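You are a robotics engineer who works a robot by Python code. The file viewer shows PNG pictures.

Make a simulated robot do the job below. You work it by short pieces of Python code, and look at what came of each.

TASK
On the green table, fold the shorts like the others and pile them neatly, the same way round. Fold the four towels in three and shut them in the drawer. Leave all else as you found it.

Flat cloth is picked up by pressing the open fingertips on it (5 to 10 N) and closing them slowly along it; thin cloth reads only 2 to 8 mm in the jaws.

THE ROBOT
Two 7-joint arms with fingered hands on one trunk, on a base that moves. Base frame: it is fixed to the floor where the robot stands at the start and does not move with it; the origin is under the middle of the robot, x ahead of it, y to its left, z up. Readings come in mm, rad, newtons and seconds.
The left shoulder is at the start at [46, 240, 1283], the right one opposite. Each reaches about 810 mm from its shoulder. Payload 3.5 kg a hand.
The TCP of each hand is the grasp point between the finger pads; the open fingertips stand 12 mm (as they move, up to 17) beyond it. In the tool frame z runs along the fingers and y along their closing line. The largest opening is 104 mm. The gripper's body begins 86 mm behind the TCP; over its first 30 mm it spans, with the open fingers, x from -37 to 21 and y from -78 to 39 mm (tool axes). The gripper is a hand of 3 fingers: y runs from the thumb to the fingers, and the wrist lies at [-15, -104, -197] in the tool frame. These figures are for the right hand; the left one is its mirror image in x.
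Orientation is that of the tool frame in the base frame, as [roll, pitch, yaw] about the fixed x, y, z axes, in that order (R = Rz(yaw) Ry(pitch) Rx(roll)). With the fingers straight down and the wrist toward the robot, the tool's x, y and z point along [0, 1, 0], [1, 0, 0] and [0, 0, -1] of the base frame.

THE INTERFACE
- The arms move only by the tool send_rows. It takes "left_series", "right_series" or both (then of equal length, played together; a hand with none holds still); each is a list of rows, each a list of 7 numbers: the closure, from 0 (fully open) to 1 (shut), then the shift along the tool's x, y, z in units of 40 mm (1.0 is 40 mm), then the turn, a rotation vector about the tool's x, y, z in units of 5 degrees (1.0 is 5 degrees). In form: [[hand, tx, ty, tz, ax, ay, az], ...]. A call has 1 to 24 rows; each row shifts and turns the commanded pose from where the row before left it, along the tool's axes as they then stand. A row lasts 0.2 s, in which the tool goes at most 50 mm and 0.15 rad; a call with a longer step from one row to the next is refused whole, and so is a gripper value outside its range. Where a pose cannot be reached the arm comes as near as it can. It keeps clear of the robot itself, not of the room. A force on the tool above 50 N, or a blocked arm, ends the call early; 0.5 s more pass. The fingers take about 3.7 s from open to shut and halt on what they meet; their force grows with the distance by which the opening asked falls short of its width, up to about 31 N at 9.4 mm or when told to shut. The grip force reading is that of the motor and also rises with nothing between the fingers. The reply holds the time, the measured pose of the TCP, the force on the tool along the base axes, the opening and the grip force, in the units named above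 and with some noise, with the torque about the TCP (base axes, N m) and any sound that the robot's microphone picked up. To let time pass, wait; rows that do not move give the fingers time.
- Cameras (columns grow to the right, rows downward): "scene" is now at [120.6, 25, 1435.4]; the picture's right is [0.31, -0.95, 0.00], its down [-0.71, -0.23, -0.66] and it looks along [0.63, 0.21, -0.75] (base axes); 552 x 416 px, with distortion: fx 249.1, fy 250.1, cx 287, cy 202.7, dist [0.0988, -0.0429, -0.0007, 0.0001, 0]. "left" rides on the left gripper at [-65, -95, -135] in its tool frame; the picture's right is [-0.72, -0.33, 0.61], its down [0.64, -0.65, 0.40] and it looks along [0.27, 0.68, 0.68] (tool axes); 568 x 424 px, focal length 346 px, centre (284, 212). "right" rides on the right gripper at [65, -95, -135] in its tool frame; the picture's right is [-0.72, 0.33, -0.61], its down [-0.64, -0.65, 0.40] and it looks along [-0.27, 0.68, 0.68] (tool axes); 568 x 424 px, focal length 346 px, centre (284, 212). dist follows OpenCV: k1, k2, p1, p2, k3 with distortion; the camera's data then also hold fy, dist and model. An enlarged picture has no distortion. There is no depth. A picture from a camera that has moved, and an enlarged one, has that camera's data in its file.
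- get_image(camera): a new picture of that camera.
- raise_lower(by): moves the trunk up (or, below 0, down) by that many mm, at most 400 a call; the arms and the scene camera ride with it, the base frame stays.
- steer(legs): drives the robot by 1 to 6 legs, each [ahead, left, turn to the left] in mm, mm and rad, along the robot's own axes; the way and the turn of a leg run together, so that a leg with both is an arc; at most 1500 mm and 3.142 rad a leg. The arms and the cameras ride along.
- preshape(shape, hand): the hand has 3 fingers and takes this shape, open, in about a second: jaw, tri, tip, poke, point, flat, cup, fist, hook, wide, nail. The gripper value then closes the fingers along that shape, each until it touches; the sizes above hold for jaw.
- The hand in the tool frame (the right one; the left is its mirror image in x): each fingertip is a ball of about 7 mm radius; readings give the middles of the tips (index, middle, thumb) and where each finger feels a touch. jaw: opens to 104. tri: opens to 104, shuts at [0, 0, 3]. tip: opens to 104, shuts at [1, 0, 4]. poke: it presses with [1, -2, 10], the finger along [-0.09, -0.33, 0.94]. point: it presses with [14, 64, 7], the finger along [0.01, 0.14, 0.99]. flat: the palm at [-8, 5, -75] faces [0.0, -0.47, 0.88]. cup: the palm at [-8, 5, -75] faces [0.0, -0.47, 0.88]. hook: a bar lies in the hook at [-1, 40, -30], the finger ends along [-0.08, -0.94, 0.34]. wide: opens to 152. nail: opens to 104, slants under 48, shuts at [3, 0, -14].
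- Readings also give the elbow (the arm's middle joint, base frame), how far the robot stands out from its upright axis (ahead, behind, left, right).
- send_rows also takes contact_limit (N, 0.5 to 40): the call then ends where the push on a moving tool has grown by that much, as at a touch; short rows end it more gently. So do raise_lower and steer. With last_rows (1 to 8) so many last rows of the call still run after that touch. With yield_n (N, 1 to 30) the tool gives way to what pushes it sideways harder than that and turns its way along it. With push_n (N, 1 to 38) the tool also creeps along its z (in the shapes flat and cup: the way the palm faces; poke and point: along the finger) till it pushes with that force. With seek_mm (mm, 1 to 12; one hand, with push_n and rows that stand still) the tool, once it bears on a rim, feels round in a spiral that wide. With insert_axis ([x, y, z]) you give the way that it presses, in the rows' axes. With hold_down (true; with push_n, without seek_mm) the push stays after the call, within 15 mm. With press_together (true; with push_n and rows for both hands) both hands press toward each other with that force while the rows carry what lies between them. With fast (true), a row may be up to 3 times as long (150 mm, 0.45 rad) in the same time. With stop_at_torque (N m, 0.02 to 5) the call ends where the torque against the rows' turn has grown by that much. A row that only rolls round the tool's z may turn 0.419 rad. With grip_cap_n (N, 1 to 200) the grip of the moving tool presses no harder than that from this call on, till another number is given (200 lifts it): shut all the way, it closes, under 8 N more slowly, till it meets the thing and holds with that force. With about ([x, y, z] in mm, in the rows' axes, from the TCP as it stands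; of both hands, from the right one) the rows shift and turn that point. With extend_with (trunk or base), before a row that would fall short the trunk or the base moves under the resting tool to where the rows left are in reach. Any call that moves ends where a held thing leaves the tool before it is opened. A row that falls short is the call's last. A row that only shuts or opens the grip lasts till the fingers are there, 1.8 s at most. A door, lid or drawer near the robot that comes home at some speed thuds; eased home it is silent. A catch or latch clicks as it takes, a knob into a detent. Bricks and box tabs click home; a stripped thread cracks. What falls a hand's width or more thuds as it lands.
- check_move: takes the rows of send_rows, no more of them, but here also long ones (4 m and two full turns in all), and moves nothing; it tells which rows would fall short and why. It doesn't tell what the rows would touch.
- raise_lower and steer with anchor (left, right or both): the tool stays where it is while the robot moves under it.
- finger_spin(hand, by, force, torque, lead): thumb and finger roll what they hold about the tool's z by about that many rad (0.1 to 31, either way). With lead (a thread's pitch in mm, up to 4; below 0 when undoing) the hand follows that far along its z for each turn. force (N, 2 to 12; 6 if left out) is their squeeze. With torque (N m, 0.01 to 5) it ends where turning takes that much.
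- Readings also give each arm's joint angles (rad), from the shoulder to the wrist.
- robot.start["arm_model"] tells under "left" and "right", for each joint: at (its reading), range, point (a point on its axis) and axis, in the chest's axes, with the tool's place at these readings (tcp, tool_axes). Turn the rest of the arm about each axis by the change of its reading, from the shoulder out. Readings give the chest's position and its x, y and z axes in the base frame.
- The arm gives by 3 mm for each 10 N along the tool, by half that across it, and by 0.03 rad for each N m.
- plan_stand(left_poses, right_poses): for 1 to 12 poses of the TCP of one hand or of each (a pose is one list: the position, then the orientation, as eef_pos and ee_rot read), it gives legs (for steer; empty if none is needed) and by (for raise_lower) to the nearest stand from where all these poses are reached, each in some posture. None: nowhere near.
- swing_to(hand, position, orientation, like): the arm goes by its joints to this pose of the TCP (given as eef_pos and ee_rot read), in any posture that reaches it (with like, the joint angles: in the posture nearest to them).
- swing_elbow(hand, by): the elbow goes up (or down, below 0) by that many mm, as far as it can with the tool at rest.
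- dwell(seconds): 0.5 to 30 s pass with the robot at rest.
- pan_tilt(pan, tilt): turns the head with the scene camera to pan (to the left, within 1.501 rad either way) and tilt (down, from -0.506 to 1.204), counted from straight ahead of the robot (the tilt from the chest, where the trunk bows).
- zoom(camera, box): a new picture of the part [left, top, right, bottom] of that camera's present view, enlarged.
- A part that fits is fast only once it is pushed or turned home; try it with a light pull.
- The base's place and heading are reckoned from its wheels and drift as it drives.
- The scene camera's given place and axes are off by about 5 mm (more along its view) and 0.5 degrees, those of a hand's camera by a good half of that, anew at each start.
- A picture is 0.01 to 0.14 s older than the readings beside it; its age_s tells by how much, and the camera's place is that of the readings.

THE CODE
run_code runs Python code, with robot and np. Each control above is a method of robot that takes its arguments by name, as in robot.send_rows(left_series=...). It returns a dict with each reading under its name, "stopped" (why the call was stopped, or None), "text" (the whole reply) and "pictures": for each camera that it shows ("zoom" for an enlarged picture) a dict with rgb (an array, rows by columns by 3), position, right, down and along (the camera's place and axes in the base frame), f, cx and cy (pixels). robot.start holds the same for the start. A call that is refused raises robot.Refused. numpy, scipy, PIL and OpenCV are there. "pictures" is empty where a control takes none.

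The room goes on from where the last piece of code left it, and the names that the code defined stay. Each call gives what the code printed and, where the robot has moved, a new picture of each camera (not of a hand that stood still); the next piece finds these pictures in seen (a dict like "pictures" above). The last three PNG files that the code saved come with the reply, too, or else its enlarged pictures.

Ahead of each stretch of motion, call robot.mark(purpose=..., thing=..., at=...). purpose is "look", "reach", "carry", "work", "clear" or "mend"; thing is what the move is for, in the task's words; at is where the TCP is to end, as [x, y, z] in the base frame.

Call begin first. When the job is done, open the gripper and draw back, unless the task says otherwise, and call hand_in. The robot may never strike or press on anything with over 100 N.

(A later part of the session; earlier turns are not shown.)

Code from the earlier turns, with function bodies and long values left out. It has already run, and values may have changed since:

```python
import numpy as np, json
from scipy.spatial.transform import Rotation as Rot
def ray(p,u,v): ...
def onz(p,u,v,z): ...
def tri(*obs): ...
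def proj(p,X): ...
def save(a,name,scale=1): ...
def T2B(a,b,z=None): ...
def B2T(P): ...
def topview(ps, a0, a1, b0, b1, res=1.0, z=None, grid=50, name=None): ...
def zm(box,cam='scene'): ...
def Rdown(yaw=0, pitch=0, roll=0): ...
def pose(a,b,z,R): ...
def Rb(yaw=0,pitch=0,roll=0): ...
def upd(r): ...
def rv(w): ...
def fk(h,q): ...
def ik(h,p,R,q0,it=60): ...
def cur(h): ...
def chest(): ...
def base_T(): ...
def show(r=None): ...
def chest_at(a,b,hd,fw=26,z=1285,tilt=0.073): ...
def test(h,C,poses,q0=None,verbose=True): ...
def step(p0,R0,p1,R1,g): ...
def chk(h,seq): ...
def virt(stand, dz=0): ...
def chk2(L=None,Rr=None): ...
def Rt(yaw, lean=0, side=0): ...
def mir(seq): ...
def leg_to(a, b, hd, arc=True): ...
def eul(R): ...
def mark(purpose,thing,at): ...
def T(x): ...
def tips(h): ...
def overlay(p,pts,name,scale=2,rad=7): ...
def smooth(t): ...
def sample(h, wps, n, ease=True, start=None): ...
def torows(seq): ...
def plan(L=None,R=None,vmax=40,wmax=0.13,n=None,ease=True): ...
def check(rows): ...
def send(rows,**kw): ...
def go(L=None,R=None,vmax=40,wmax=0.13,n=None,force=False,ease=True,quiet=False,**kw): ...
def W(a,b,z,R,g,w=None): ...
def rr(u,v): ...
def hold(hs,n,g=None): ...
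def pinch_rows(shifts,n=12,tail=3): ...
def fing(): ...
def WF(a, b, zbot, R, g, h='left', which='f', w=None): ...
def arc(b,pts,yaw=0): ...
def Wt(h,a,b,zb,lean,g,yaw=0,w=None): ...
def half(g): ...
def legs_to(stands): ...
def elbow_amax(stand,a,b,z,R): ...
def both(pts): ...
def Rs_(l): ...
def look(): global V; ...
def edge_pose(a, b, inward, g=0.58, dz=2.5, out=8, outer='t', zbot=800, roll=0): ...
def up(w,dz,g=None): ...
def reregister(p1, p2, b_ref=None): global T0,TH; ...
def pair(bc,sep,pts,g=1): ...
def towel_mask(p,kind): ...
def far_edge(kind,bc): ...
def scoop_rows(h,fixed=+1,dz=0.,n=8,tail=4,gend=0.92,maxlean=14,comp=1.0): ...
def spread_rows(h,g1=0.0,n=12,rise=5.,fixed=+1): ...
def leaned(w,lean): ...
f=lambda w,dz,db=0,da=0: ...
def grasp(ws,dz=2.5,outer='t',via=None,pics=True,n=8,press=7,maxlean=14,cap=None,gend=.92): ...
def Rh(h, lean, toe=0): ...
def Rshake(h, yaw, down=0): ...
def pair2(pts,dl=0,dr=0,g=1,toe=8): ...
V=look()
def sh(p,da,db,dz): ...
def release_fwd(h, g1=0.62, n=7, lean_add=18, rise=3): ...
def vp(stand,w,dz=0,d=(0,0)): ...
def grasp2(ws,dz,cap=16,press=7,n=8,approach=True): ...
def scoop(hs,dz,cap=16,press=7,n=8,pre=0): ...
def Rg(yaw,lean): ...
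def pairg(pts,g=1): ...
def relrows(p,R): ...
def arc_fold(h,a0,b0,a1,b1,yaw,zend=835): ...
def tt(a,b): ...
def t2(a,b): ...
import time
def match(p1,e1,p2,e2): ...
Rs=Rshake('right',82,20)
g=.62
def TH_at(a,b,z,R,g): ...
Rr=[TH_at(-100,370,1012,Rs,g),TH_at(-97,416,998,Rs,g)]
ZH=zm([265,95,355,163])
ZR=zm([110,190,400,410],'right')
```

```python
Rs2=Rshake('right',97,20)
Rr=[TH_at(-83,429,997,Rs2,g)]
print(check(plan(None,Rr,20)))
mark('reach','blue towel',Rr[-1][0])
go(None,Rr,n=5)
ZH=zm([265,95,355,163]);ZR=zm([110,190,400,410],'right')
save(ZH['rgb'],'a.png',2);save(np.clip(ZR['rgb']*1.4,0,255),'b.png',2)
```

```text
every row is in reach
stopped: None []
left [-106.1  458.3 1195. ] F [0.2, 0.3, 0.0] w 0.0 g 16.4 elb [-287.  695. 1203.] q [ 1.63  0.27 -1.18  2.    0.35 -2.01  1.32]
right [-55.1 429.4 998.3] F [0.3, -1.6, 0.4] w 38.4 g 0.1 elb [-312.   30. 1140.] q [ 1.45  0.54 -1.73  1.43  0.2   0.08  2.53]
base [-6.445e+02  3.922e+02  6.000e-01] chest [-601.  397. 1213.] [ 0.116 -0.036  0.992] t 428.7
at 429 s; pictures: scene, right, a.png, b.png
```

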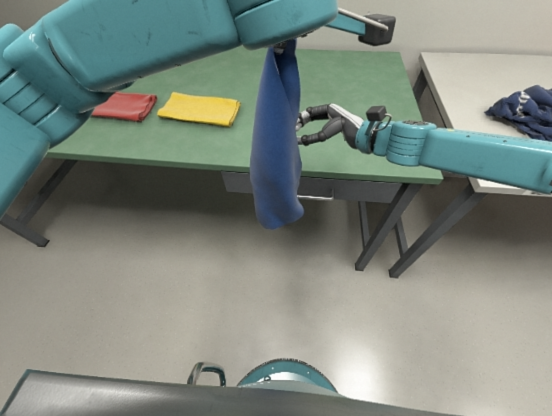

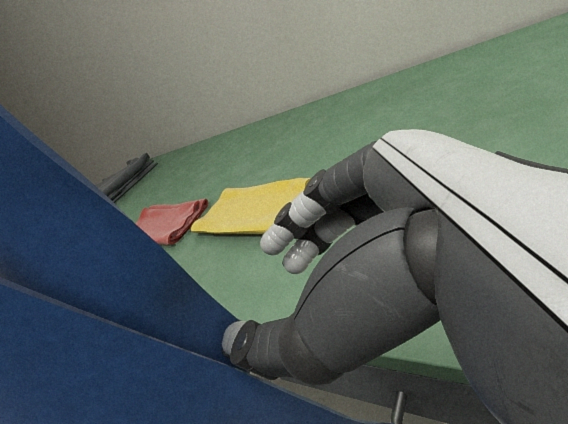

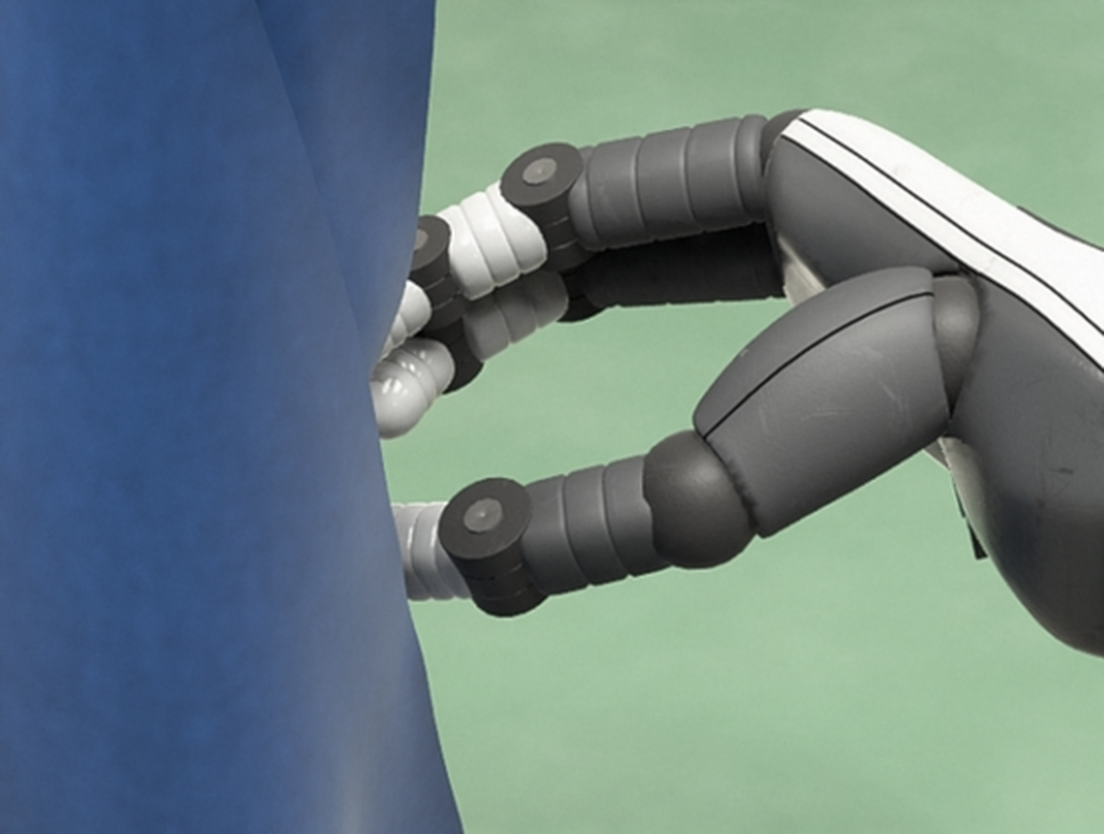

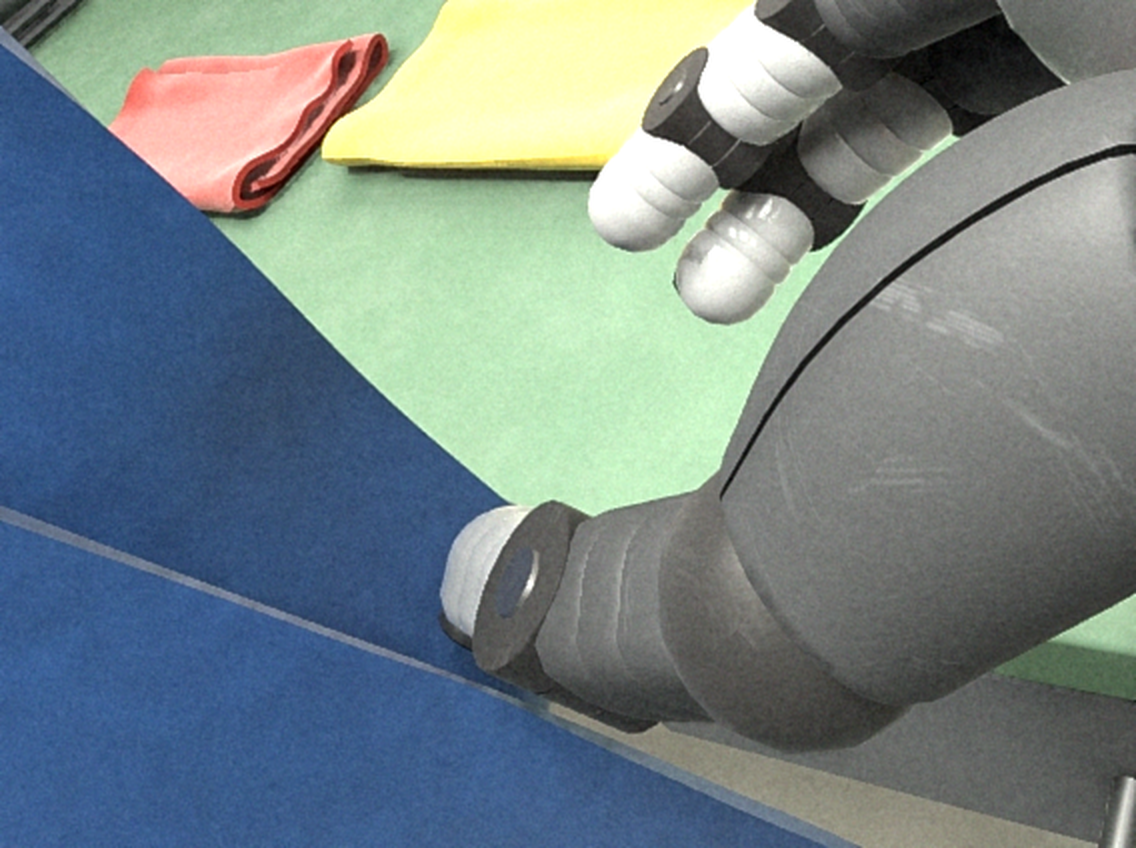

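```python
Rs3=Rshake('right',90,20)
mark('mend','blue towel',T2B(-76,385,1060))
go(None,[TH_at(-88,392,1003,Rs2,g),TH_at(-100,382,1035,Rs3,g),TH_at(-105,388,1062,Rs3,g)],n=10)
time.sleep(2.5)
```

```text
stopped: None []
left [-106.1  458.3 1195. ] F [0.3, 0.2, -0.1] w 0.0 g 15.8 elb [-287.  695. 1203.] q [ 1.63  0.27 -1.18  2.    0.35 -2.01  1.32]
right [ -77.5  385.4 1063.1] F [0.6, -0.7, 0.2] w 38.4 g 0.1 elb [-340.  -28. 1179.] q [ 1.58  0.76 -1.73  1.79  0.3  -0.18  2.54]
base [-6.445e+02  3.922e+02  6.000e-01] chest [-601.  397. 1213.] [ 0.116 -0.036  0.993] t 432.0
at 432 s; pictures: scene, right
```

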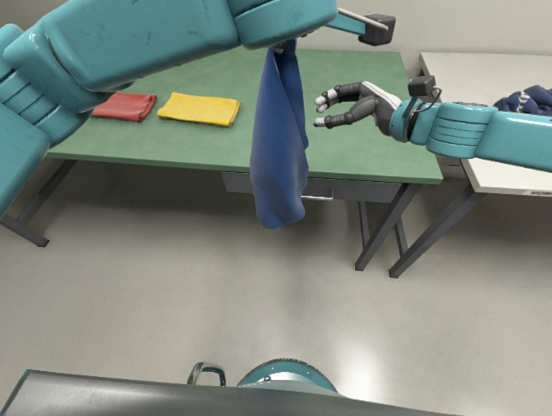

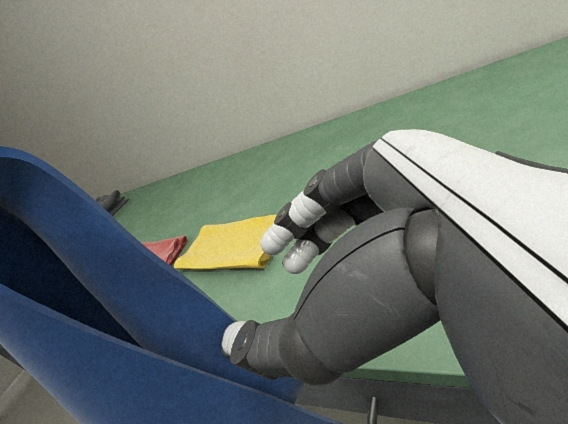

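```python
ZH=zm([255,70,365,153]);ZR=zm([60,170,400,424],'right')
save(ZH['rgb'],'a.png',2);save(np.clip(ZR['rgb']*1.4,0,255),'b.png',2)
```

```text
at 433 s; pictures: a.png, b.png
```

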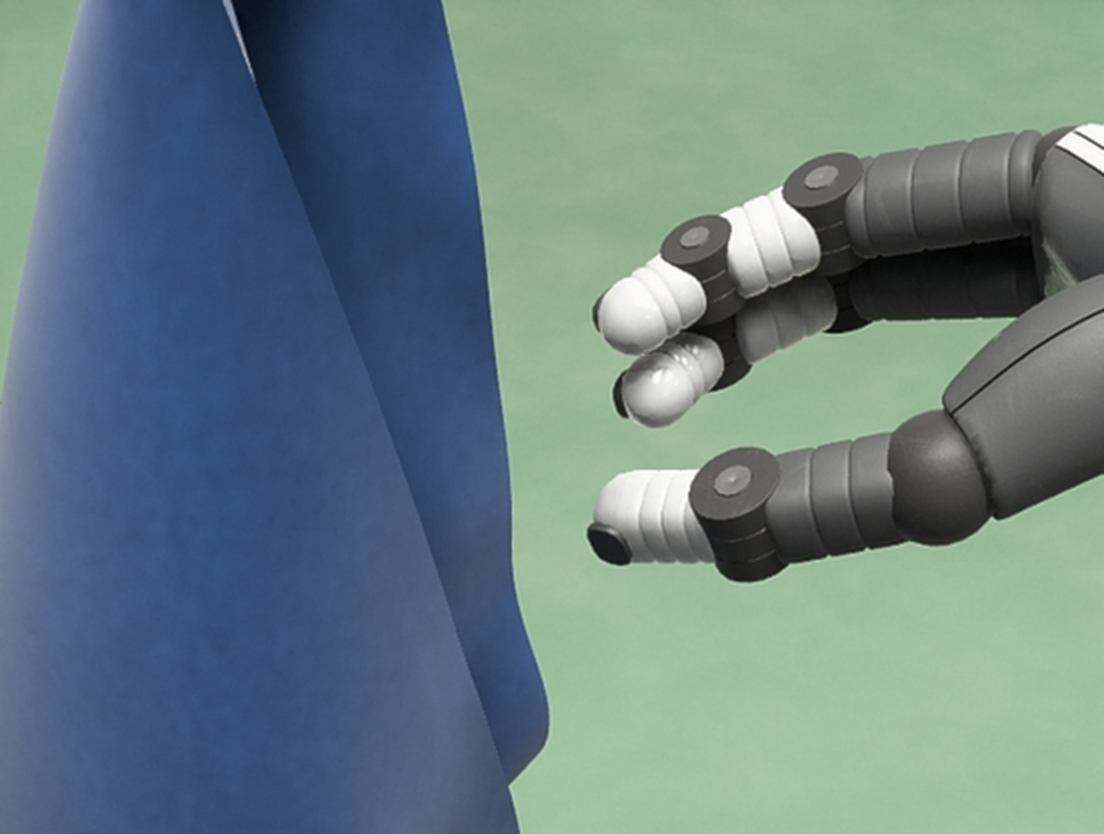

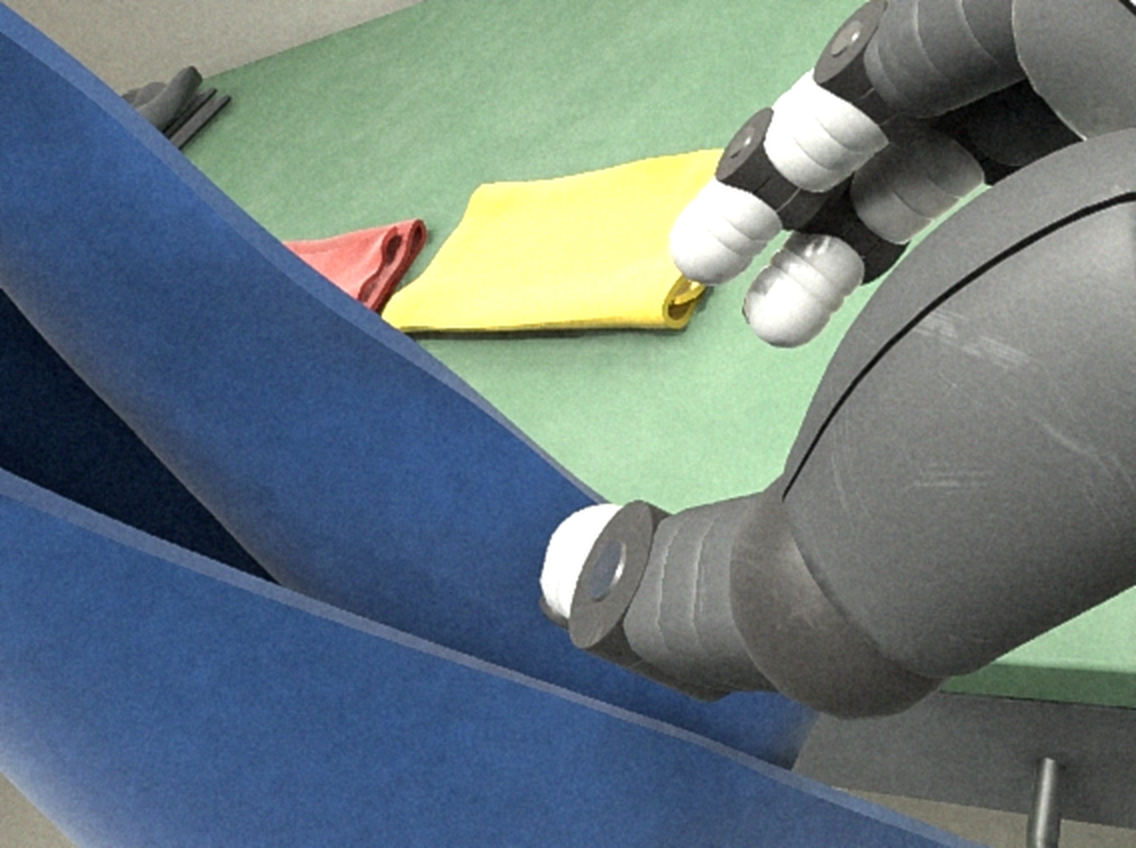

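```python
print('short edge');match(ZR,[(8,20),(130,122),(270,255),(400,345),(500,425),(595,500)],ZH,[(443,0),(462,100),(480,200),(494,330),(508,450),(512,570),(525,630),(545,690),(549,720),(543,750)])
print('front edge');match(ZR,[(5,483),(200,563),(400,637),(600,707),(800,785),(950,840)],ZH,[(228,0),(255,80),(310,220),(365,360),(420,520),(465,660),(507,785),(520,832)])
print(B2T(np.array(ZR['position'])))
```

```text
short edge
[ -96.1  431.1 1151.6] [2.7, 2.7]
[ -93.7  429.  1135.7] [0.0, 0.0]
[ -95.4  423.5 1111.6] [0.0, 0.0]
[ -92.1  420.4 1088.6] [0.1, 0.1]
[ -90.9  417.2 1067.8] [0.1, 0.1]
[ -88.7  414.9 1044.6] [0.0, 0.0]
front edge
[-131.8  441.7 1111.5] [0.1, 0.1]
[-127.   434.9 1086.7] [0.1, 0.1]
[-120.3  427.3 1056.7] [0.0, 0.0]
[-111.3  418.6 1020.3] [0.1, 0.1]
[-101.1  407.6  974.6] [0.5, 0.5]
[-90.5 398.8 953.1] [12.7, 12.7]
[-172.47622764  281.2561917  1170.2       ]
at 433 s; pictures: none, as the robot has not moved
```

```python
Rr=[TH_at(-109,408,1096,Rs3,g),TH_at(-109.5,437,1090,Rs3,g)]
Rr2=[TH_at(-106,434,1060,Rs3,g),TH_at(-101,429,1030,Rs3,g),TH_at(-96,421,999,Rs3,g)]
print(check(plan(None,Rr+Rr2,20)))
mark('reach','blue towel',Rr2[-1][0])
go(None,Rr,n=6,quiet=True);go(None,Rr2,n=9)
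ZH=zm([265,95,355,163]);ZR=zm([110,190,400,410],'right')
save(ZH['rgb'],'a.png',2);save(np.clip(ZR['rgb']*1.4,0,255),'b.png',2)
```

```text
every row is in reach
stopped: None []
left [-106.1  458.3 1195. ] F [0.4, 0.3, -0.1] w 0.0 g 16.5 elb [-287.  695. 1203.] q [ 1.63  0.27 -1.17  2.    0.35 -2.01  1.31]
right [ -68.1  418.5 1000.1] F [1.0, -0.8, 0.1] w 38.4 g 0.2 elb [-333.    7. 1115.] q [ 1.32  0.62 -1.57  1.63  0.18 -0.17  2.47]
base [-6.445e+02  3.922e+02  6.000e-01] chest [-601.  397. 1212.] [ 0.117 -0.036  0.992] t 436.9
at 437 s; pictures: scene, right, a.png, b.png
```

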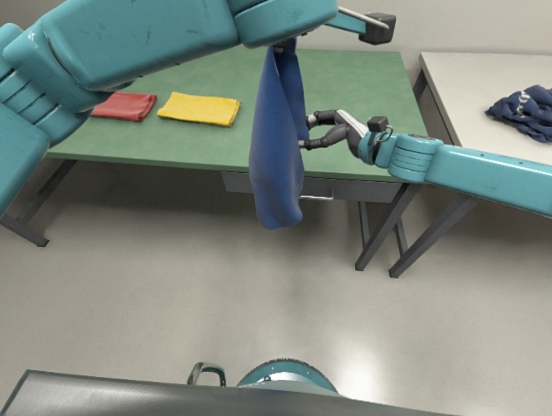

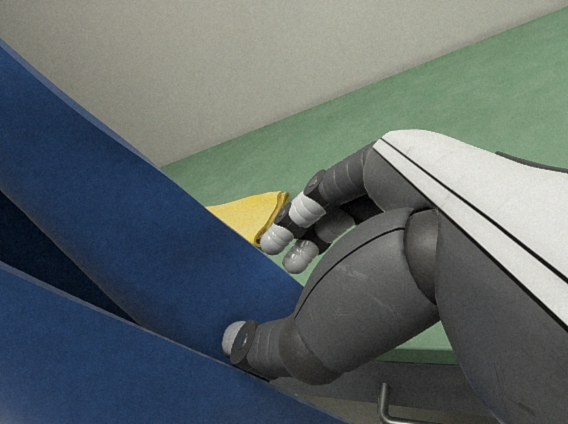

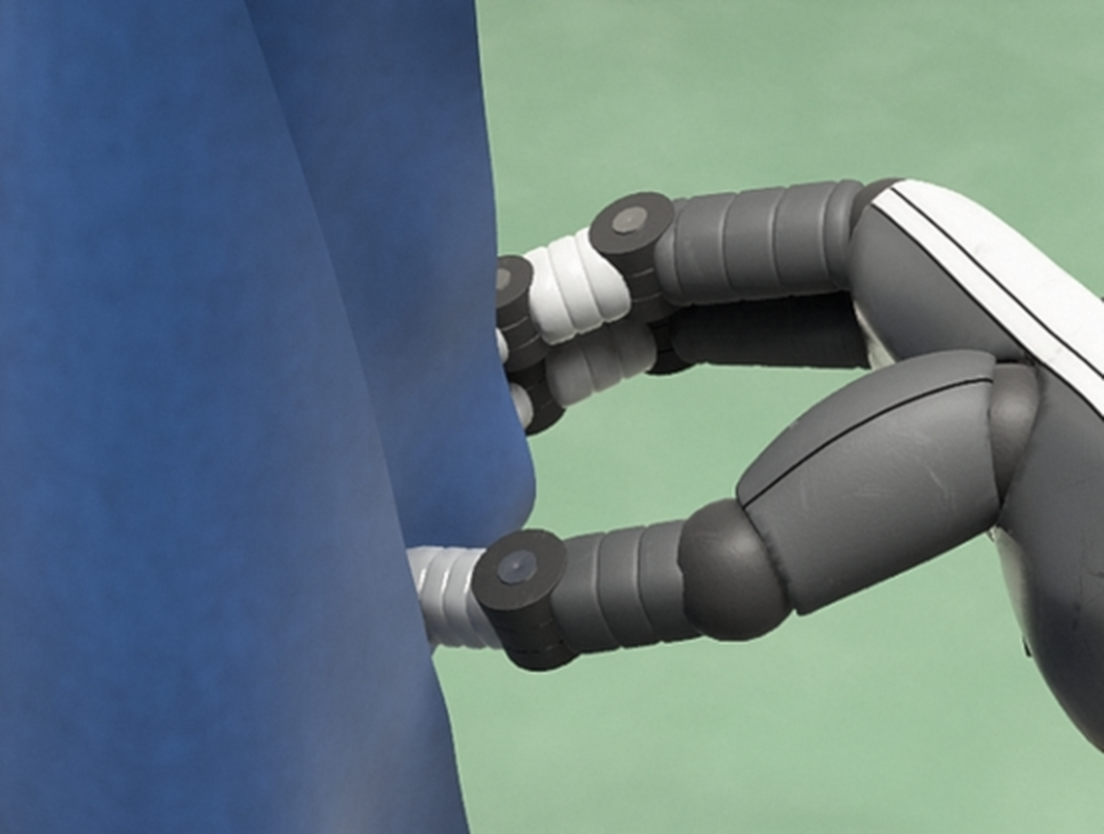

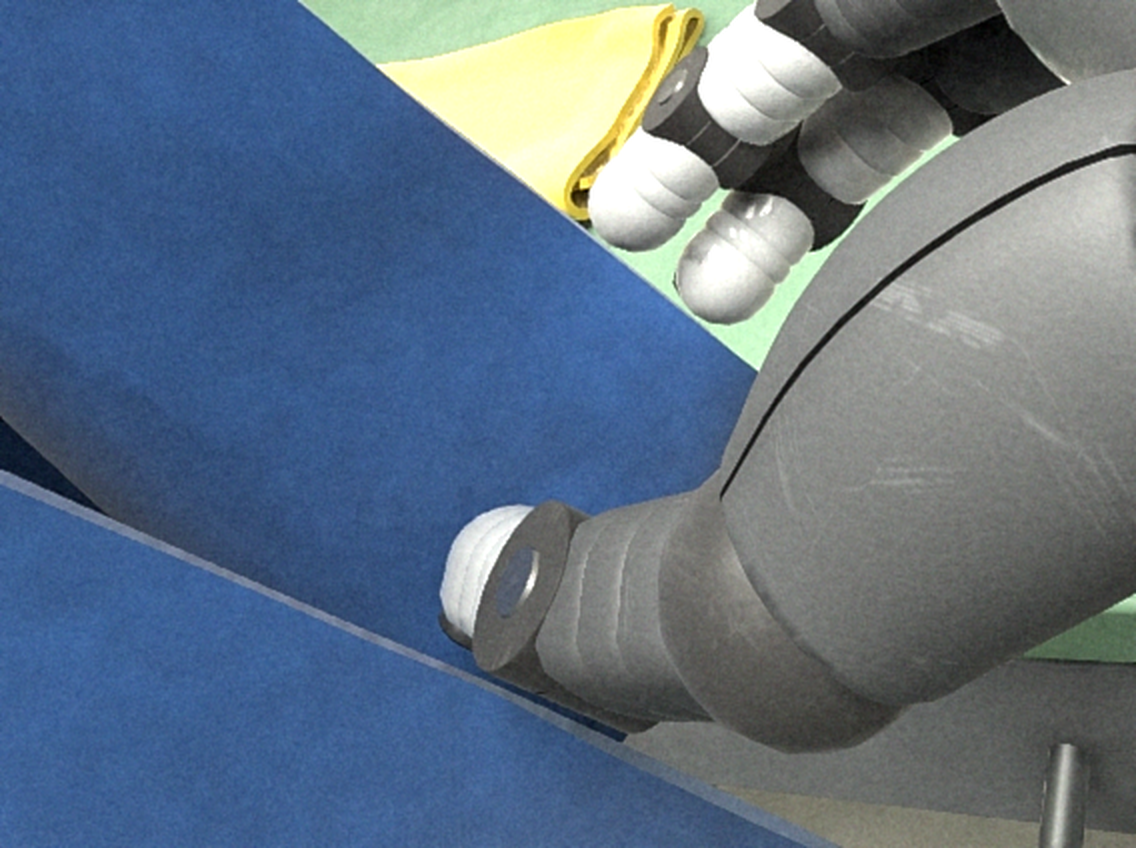

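```python
match(ZR,[(450,125),(600,243),(755,370)],ZH,[(476,0),(486,120),(496,230),(497,340),(515,400),(530,450),(536,490),(530,520)])
mark('work','blue towel',cur('right')[0])
rows=[[g+(1-g)*(i+1)/7,0,-2/40/7,(4/40/3 if i<3 else 0),0,0,0] for i in range(7)]+[[1,0,0,0,0,0,0]]*4
show(send({'right':rows},grip_cap_n=16));fing()
ZH=zm([265,95,355,163]);ZR=zm([110,190,400,410],'right')
save(ZH['rgb'],'a.png',2);save(np.clip(ZR['rgb']*1.4,0,255),'b.png',2)
```

```text
[ -72.5  416.6 1043.2] [0.0, 0.0]
[ -68.3  412.8 1018.7] [0.0, 0.0]
[-64.  407.7 988.7] [0.0, 0.0]
stopped: None []
left [-106.1  458.3 1195. ] F [0.4, -0.1, -0.2] w 0.0 g 15.6 elb [-287.  695. 1203.] q [ 1.63  0.27 -1.17  2.    0.35 -2.01  1.31]
right [-70.3 421.5 998.7] F [1.0, -0.4, 0.3] w 6.8 g 16.0 elb [-333.    8. 1113.] q [ 1.31  0.62 -1.56  1.63  0.18 -0.18  2.47]
base [-6.445e+02  3.922e+02  6.000e-01] chest [-601.  397. 1212.] [ 0.117 -0.036  0.992] t 440.5
left_fingertips: [[-3.0, 2.4, 3.9], [11.3, 1.9, 3.2], [2.3, -11.3, 3.9]]
right_fingertips: [[4.8, 9.3, 3.7], [-11.5, 8.8, 2.0], [1.3, -5.7, 0.6]]
at 441 s; pictures: scene, right, a.png, b.png
```

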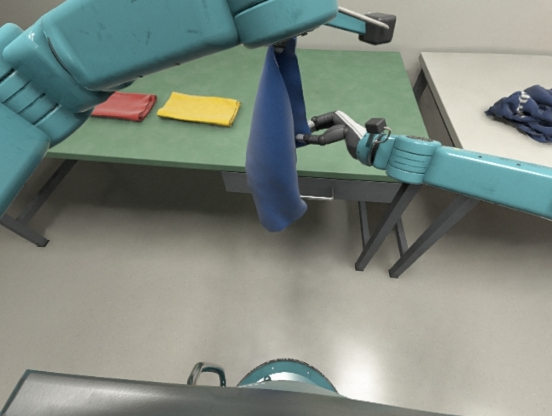

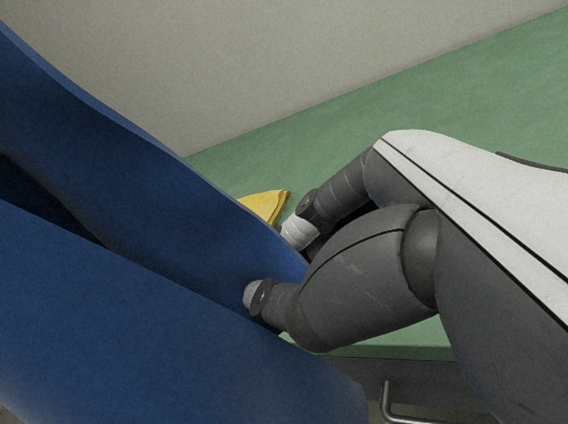

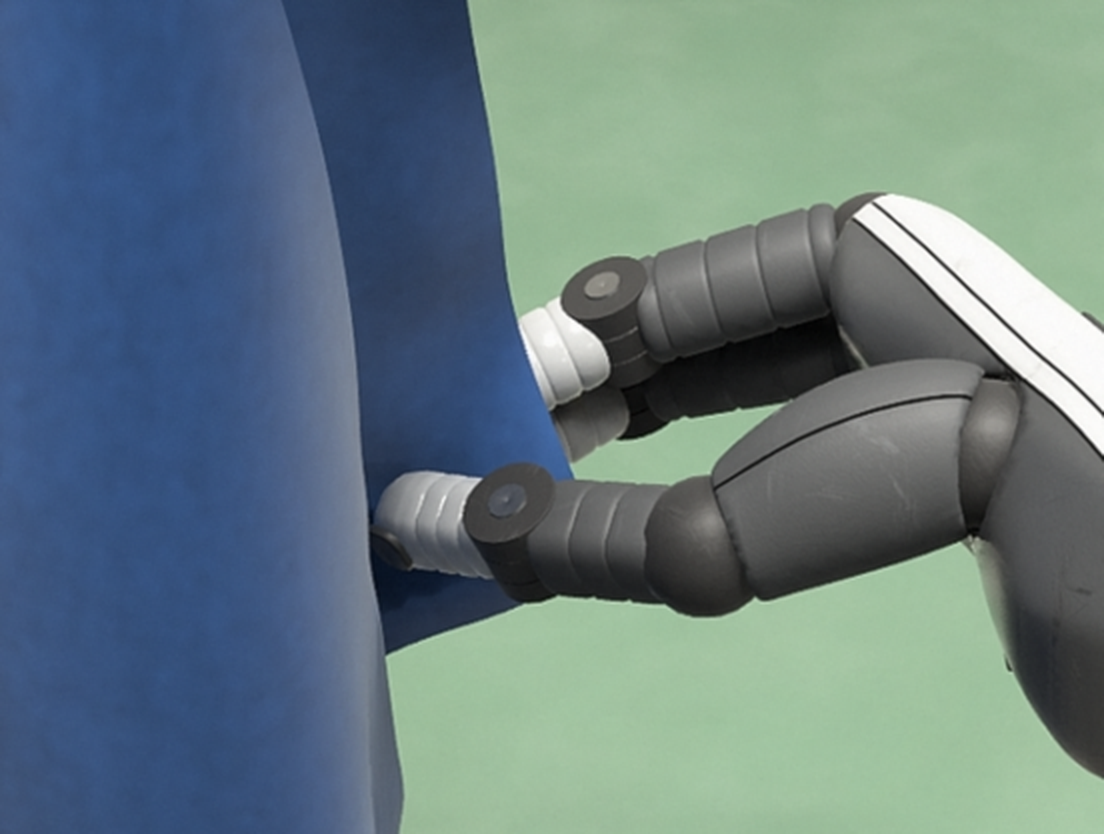

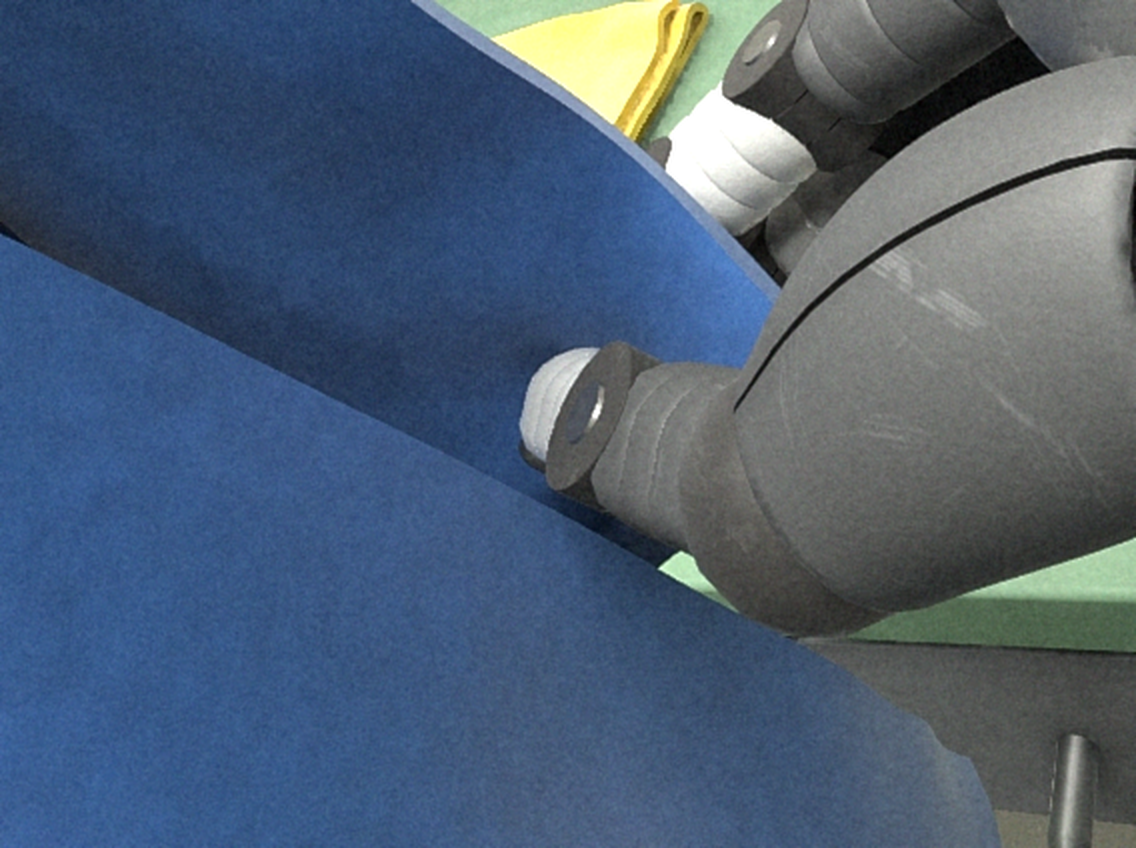

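```python
from scipy.spatial.transform import Slerp
pl,Rl=cur('left');pr,Rr_=cur('right');A=B2T(pl);B=B2T(pr)
RLe=Rt(-6,22,-28);RRe=Rh('right',22,8)
def sl(R0,R1,t): return Slerp([0,1],Rot.from_matrix([R0,R1]))(t).as_matrix()
d0=A-B;s0=np.linalg.norm(d0);u0=d0/s0;u1=np.array([0,1.,0]);om=np.arccos(u0@u1)
c0=(A+B)/2;c1=np.array([-90,420,1010.])
L=[];Rr=[]
for t in(.25,.5,.75,1):
    u=(np.sin((1-t)*om)*u0+np.sin(t*om)*u1)/np.sin(om);s=s0+(190-s0)*min(1,2*t);c=c0+(c1-c0)*t
    L.append(W(*(c+u*s/2),sl(Rl,RLe,t),1));Rr.append(W(*(c-u*s/2),sl(Rr_,RRe,t),1))
rows=plan(L,Rr,26,.11);print(len(rows['left']),check(rows))
mark('carry','blue towel',L[-1][0])
go(L,Rr,vmax=26,wmax=.11);fing()
look();save(V['scene']['rgb'],'a.png',2);save(V['left']['rgb'],'b.png',1.5);save(V['right']['rgb'],'c.png',1.5)
```

```text
15 every row is in reach
stopped: None []
left [ -90.6  514.7 1010.2] F [0.2, -1.0, 1.5] w 0.0 g 15.8 elb [-403.  840. 1078.] q [ 1.    0.81 -1.05  2.11  0.31 -1.01  1.45]
right [ -90.4  324.9 1010.2] F [0.5, 1.3, -1.0] w 3.4 g 16.3 elb [-305.   59. 1298.] q [ 2.06  0.42 -2.19  2.04  0.52 -1.16  1.93]
base [-6.445e+02  3.922e+02  6.000e-01] chest [-601.  396. 1213.] [ 0.116 -0.036  0.992] t 446.6
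left_fingertips: [[-3.1, 4.2, 4.0], [11.0, 1.3, 4.3], [2.3, -11.3, 3.9]]
right_fingertips: [[5.7, 8.1, 3.2], [-11.3, 7.3, 2.3], [0.3, -5.9, 2.5]]
at 447 s; pictures: scene, right, left, a.png, b.png, c.png
```

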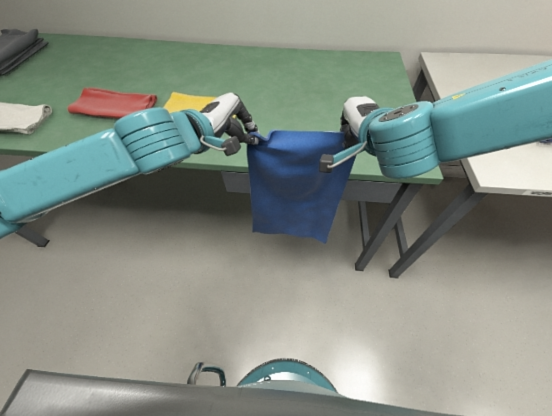

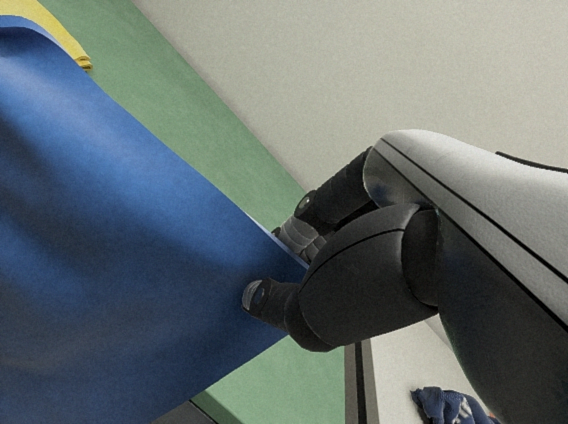

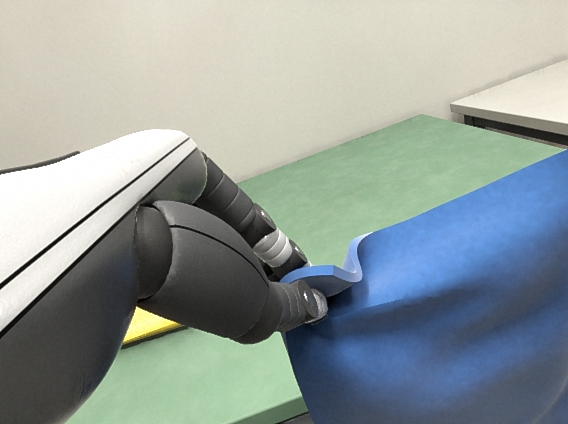

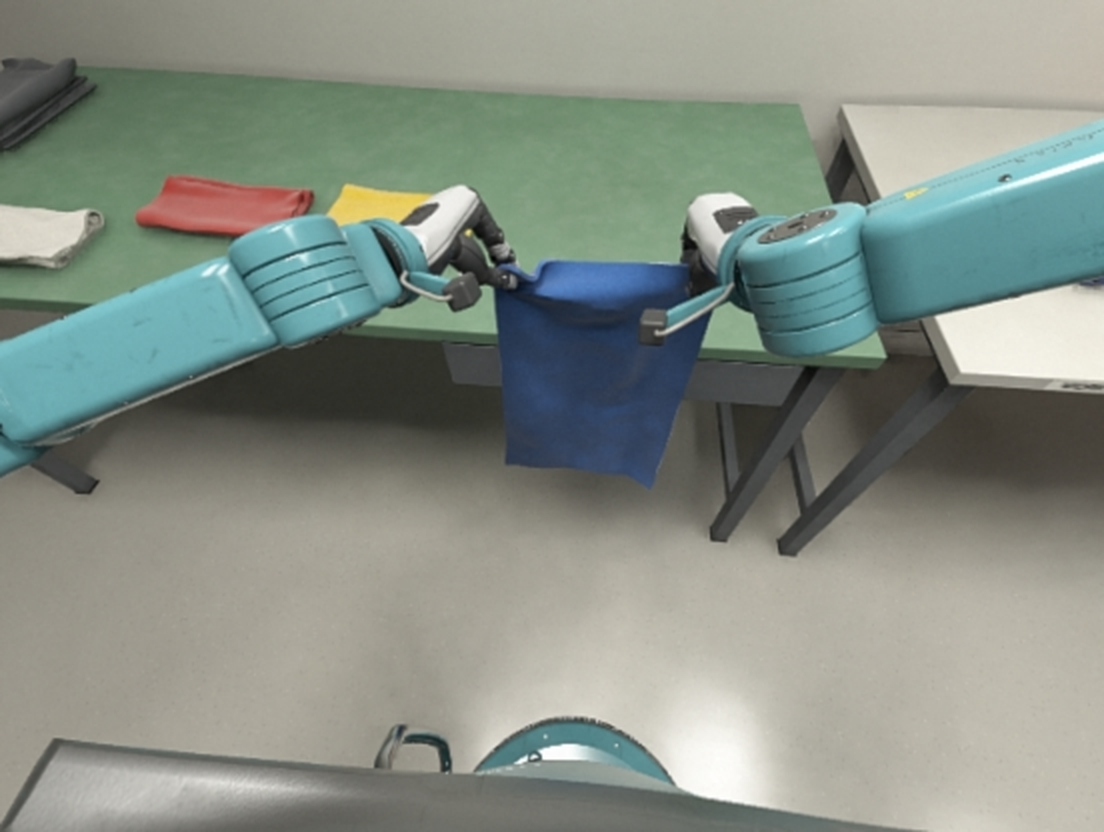

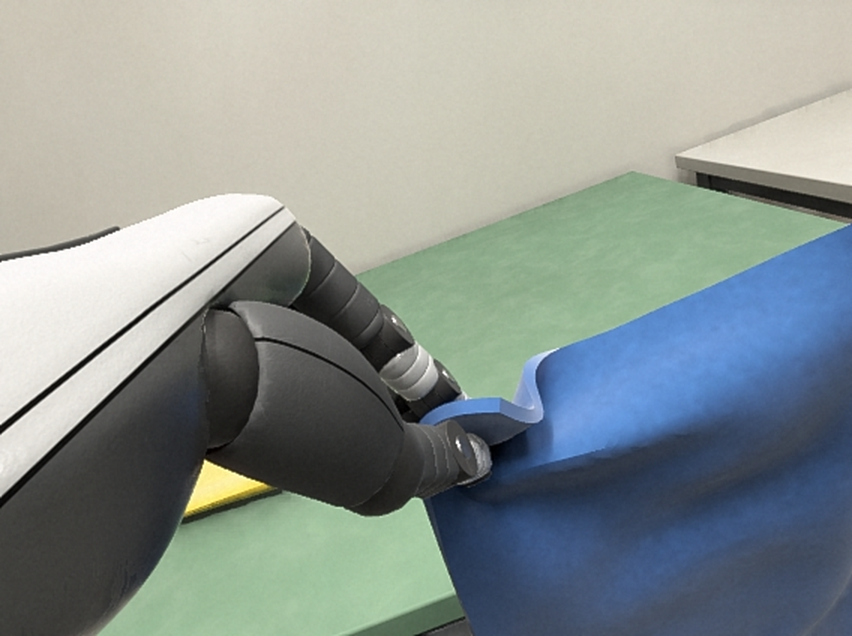

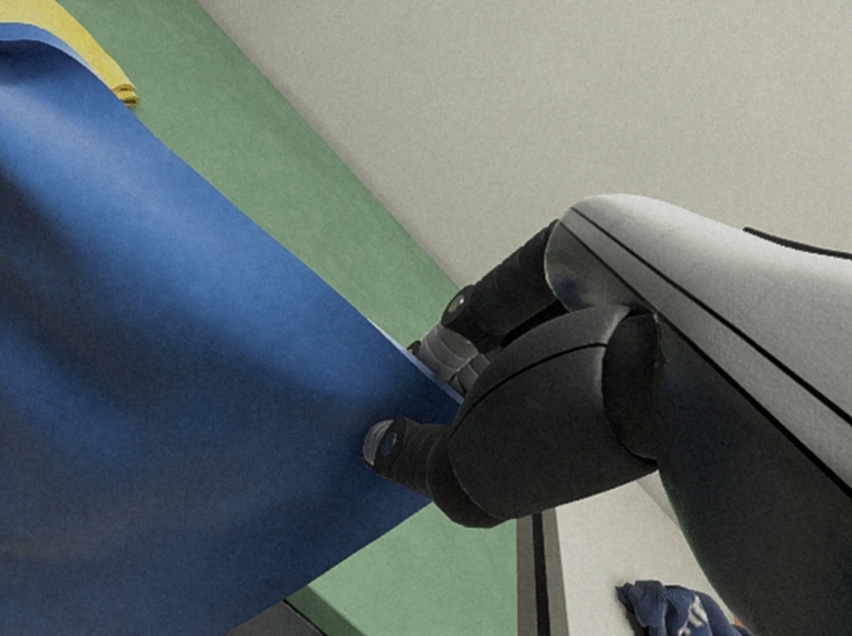

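```python
mark('work','blue towel',T2B(385,515,922))
show(robot.steer(legs=[leg_to(-312,400,0.6)]))
def pairB(pts):
    L=[];R=[]
    for a,b,phi,z,s,lean in pts:
        u=np.array([np.cos(np.radians(phi)),np.sin(np.radians(phi))])*s/2
        L.append(W(a+u[0],b+u[1],z,Rt(-6+phi-90,lean,-28),1));R.append(W(a-u[0],b-u[1],z,Rt(8+phi-90,lean),1))
    return L,R
L,Rr=pairB([(300,422,90,950,192,22),(385,422,90,922,193,26)])
print(check(plan(L,Rr,26)))
look();topview([V['scene']],-100,600,50,850,res=1,z=804,name='a.png')
```

```text
stopped: None []
left [ 241.5  520.5 1010. ] F [0.0, -0.5, 0.9] w 0.0 g 16.4 elb [ -69.  847. 1078.] q [ 1.    0.81 -1.05  2.1   0.31 -1.01  1.45]
right [ 240.9  330.7 1009.9] F [0.1, 1.2, -1.3] w 3.4 g 15.9 elb [  24.   65. 1298.] q [ 2.06  0.42 -2.19  2.04  0.52 -1.16  1.93]
base [-3.145e+02  4.062e+02  4.000e-01] chest [-270.  404. 1213.] [ 0.116 -0.036  0.992] t 450.2
every row is in reach
at 451 s; pictures: scene, right, left, a.png
```

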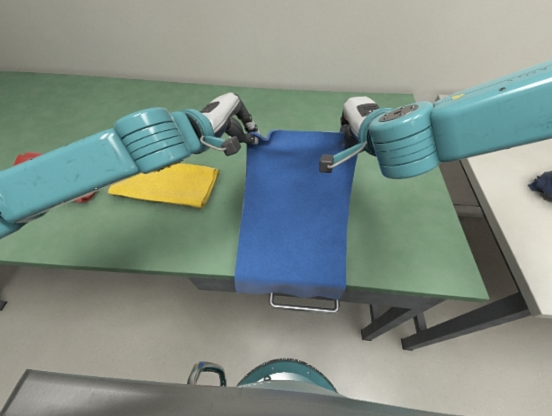

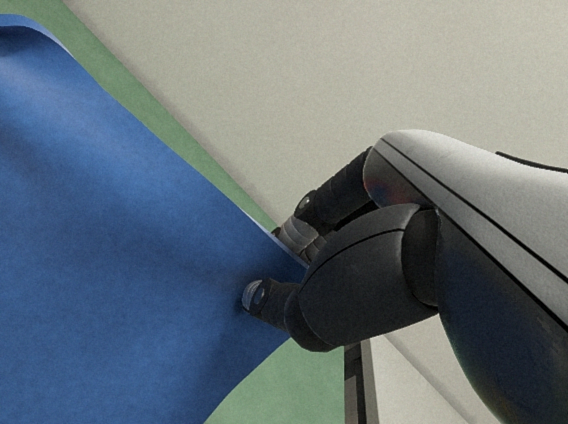

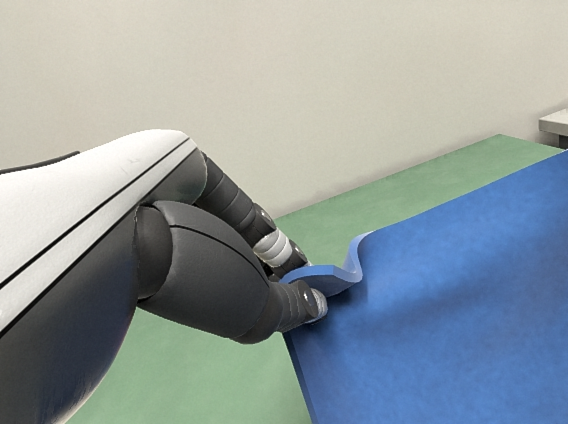

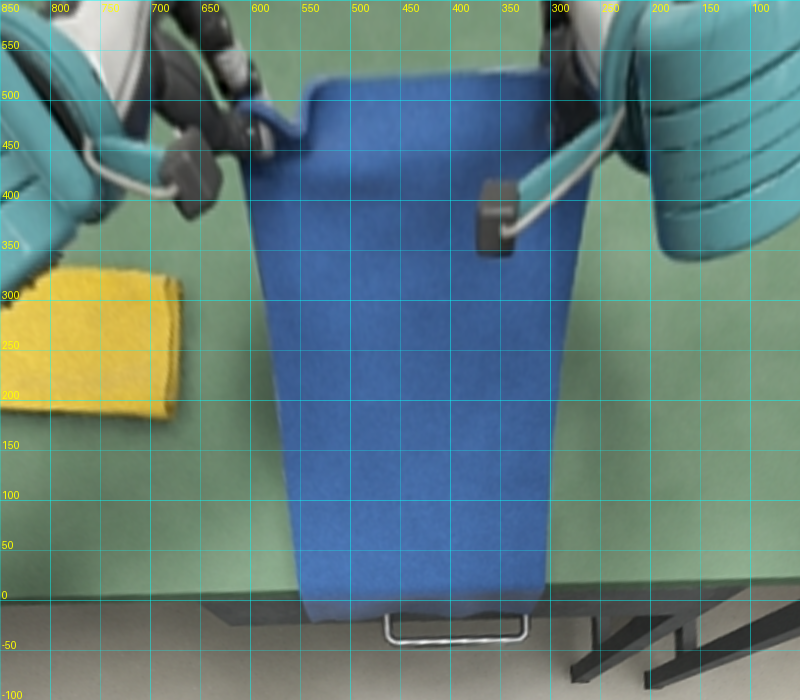

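```python
L,Rr=pairB([(312,426,90,950,191,22),(388,427,90,922,192,27)])
go(L,Rr,vmax=26);fing()
look();topview([V['scene']],-100,600,50,850,res=1,z=804,name='a.png')
save(V['left']['rgb'],'b.png',1.5);save(V['right']['rgb'],'c.png',1.5)
```

```text
stopped: None []
left [388.4 523.2 921.9] F [0.1, -0.9, 0.9] w 0.0 g 16.2 elb [ -23.  762. 1050.] q [ 1.03  0.48 -1.09  1.29  0.16 -0.51  1.37]
right [388.4 331.4 922.1] F [0.5, 1.7, -1.0] w 3.4 g 15.4 elb [  51.  119. 1195.] q [ 1.69  0.24 -2.16  1.26  0.3  -0.77  1.86]
base [-3.141e+02  4.061e+02  4.000e-01] chest [-270.  404. 1214.] [ 0.116 -0.036  0.993] t 454.0
left_fingertips: [[-3.1, 4.2, 4.0], [11.0, 1.3, 4.3], [2.3, -11.3, 3.9]]
right_fingertips: [[5.7, 8.1, 3.2], [-11.3, 7.3, 2.3], [0.3, -5.9, 2.5]]
at 454 s; pictures: scene, right, left, a.png, b.png, c.png
```

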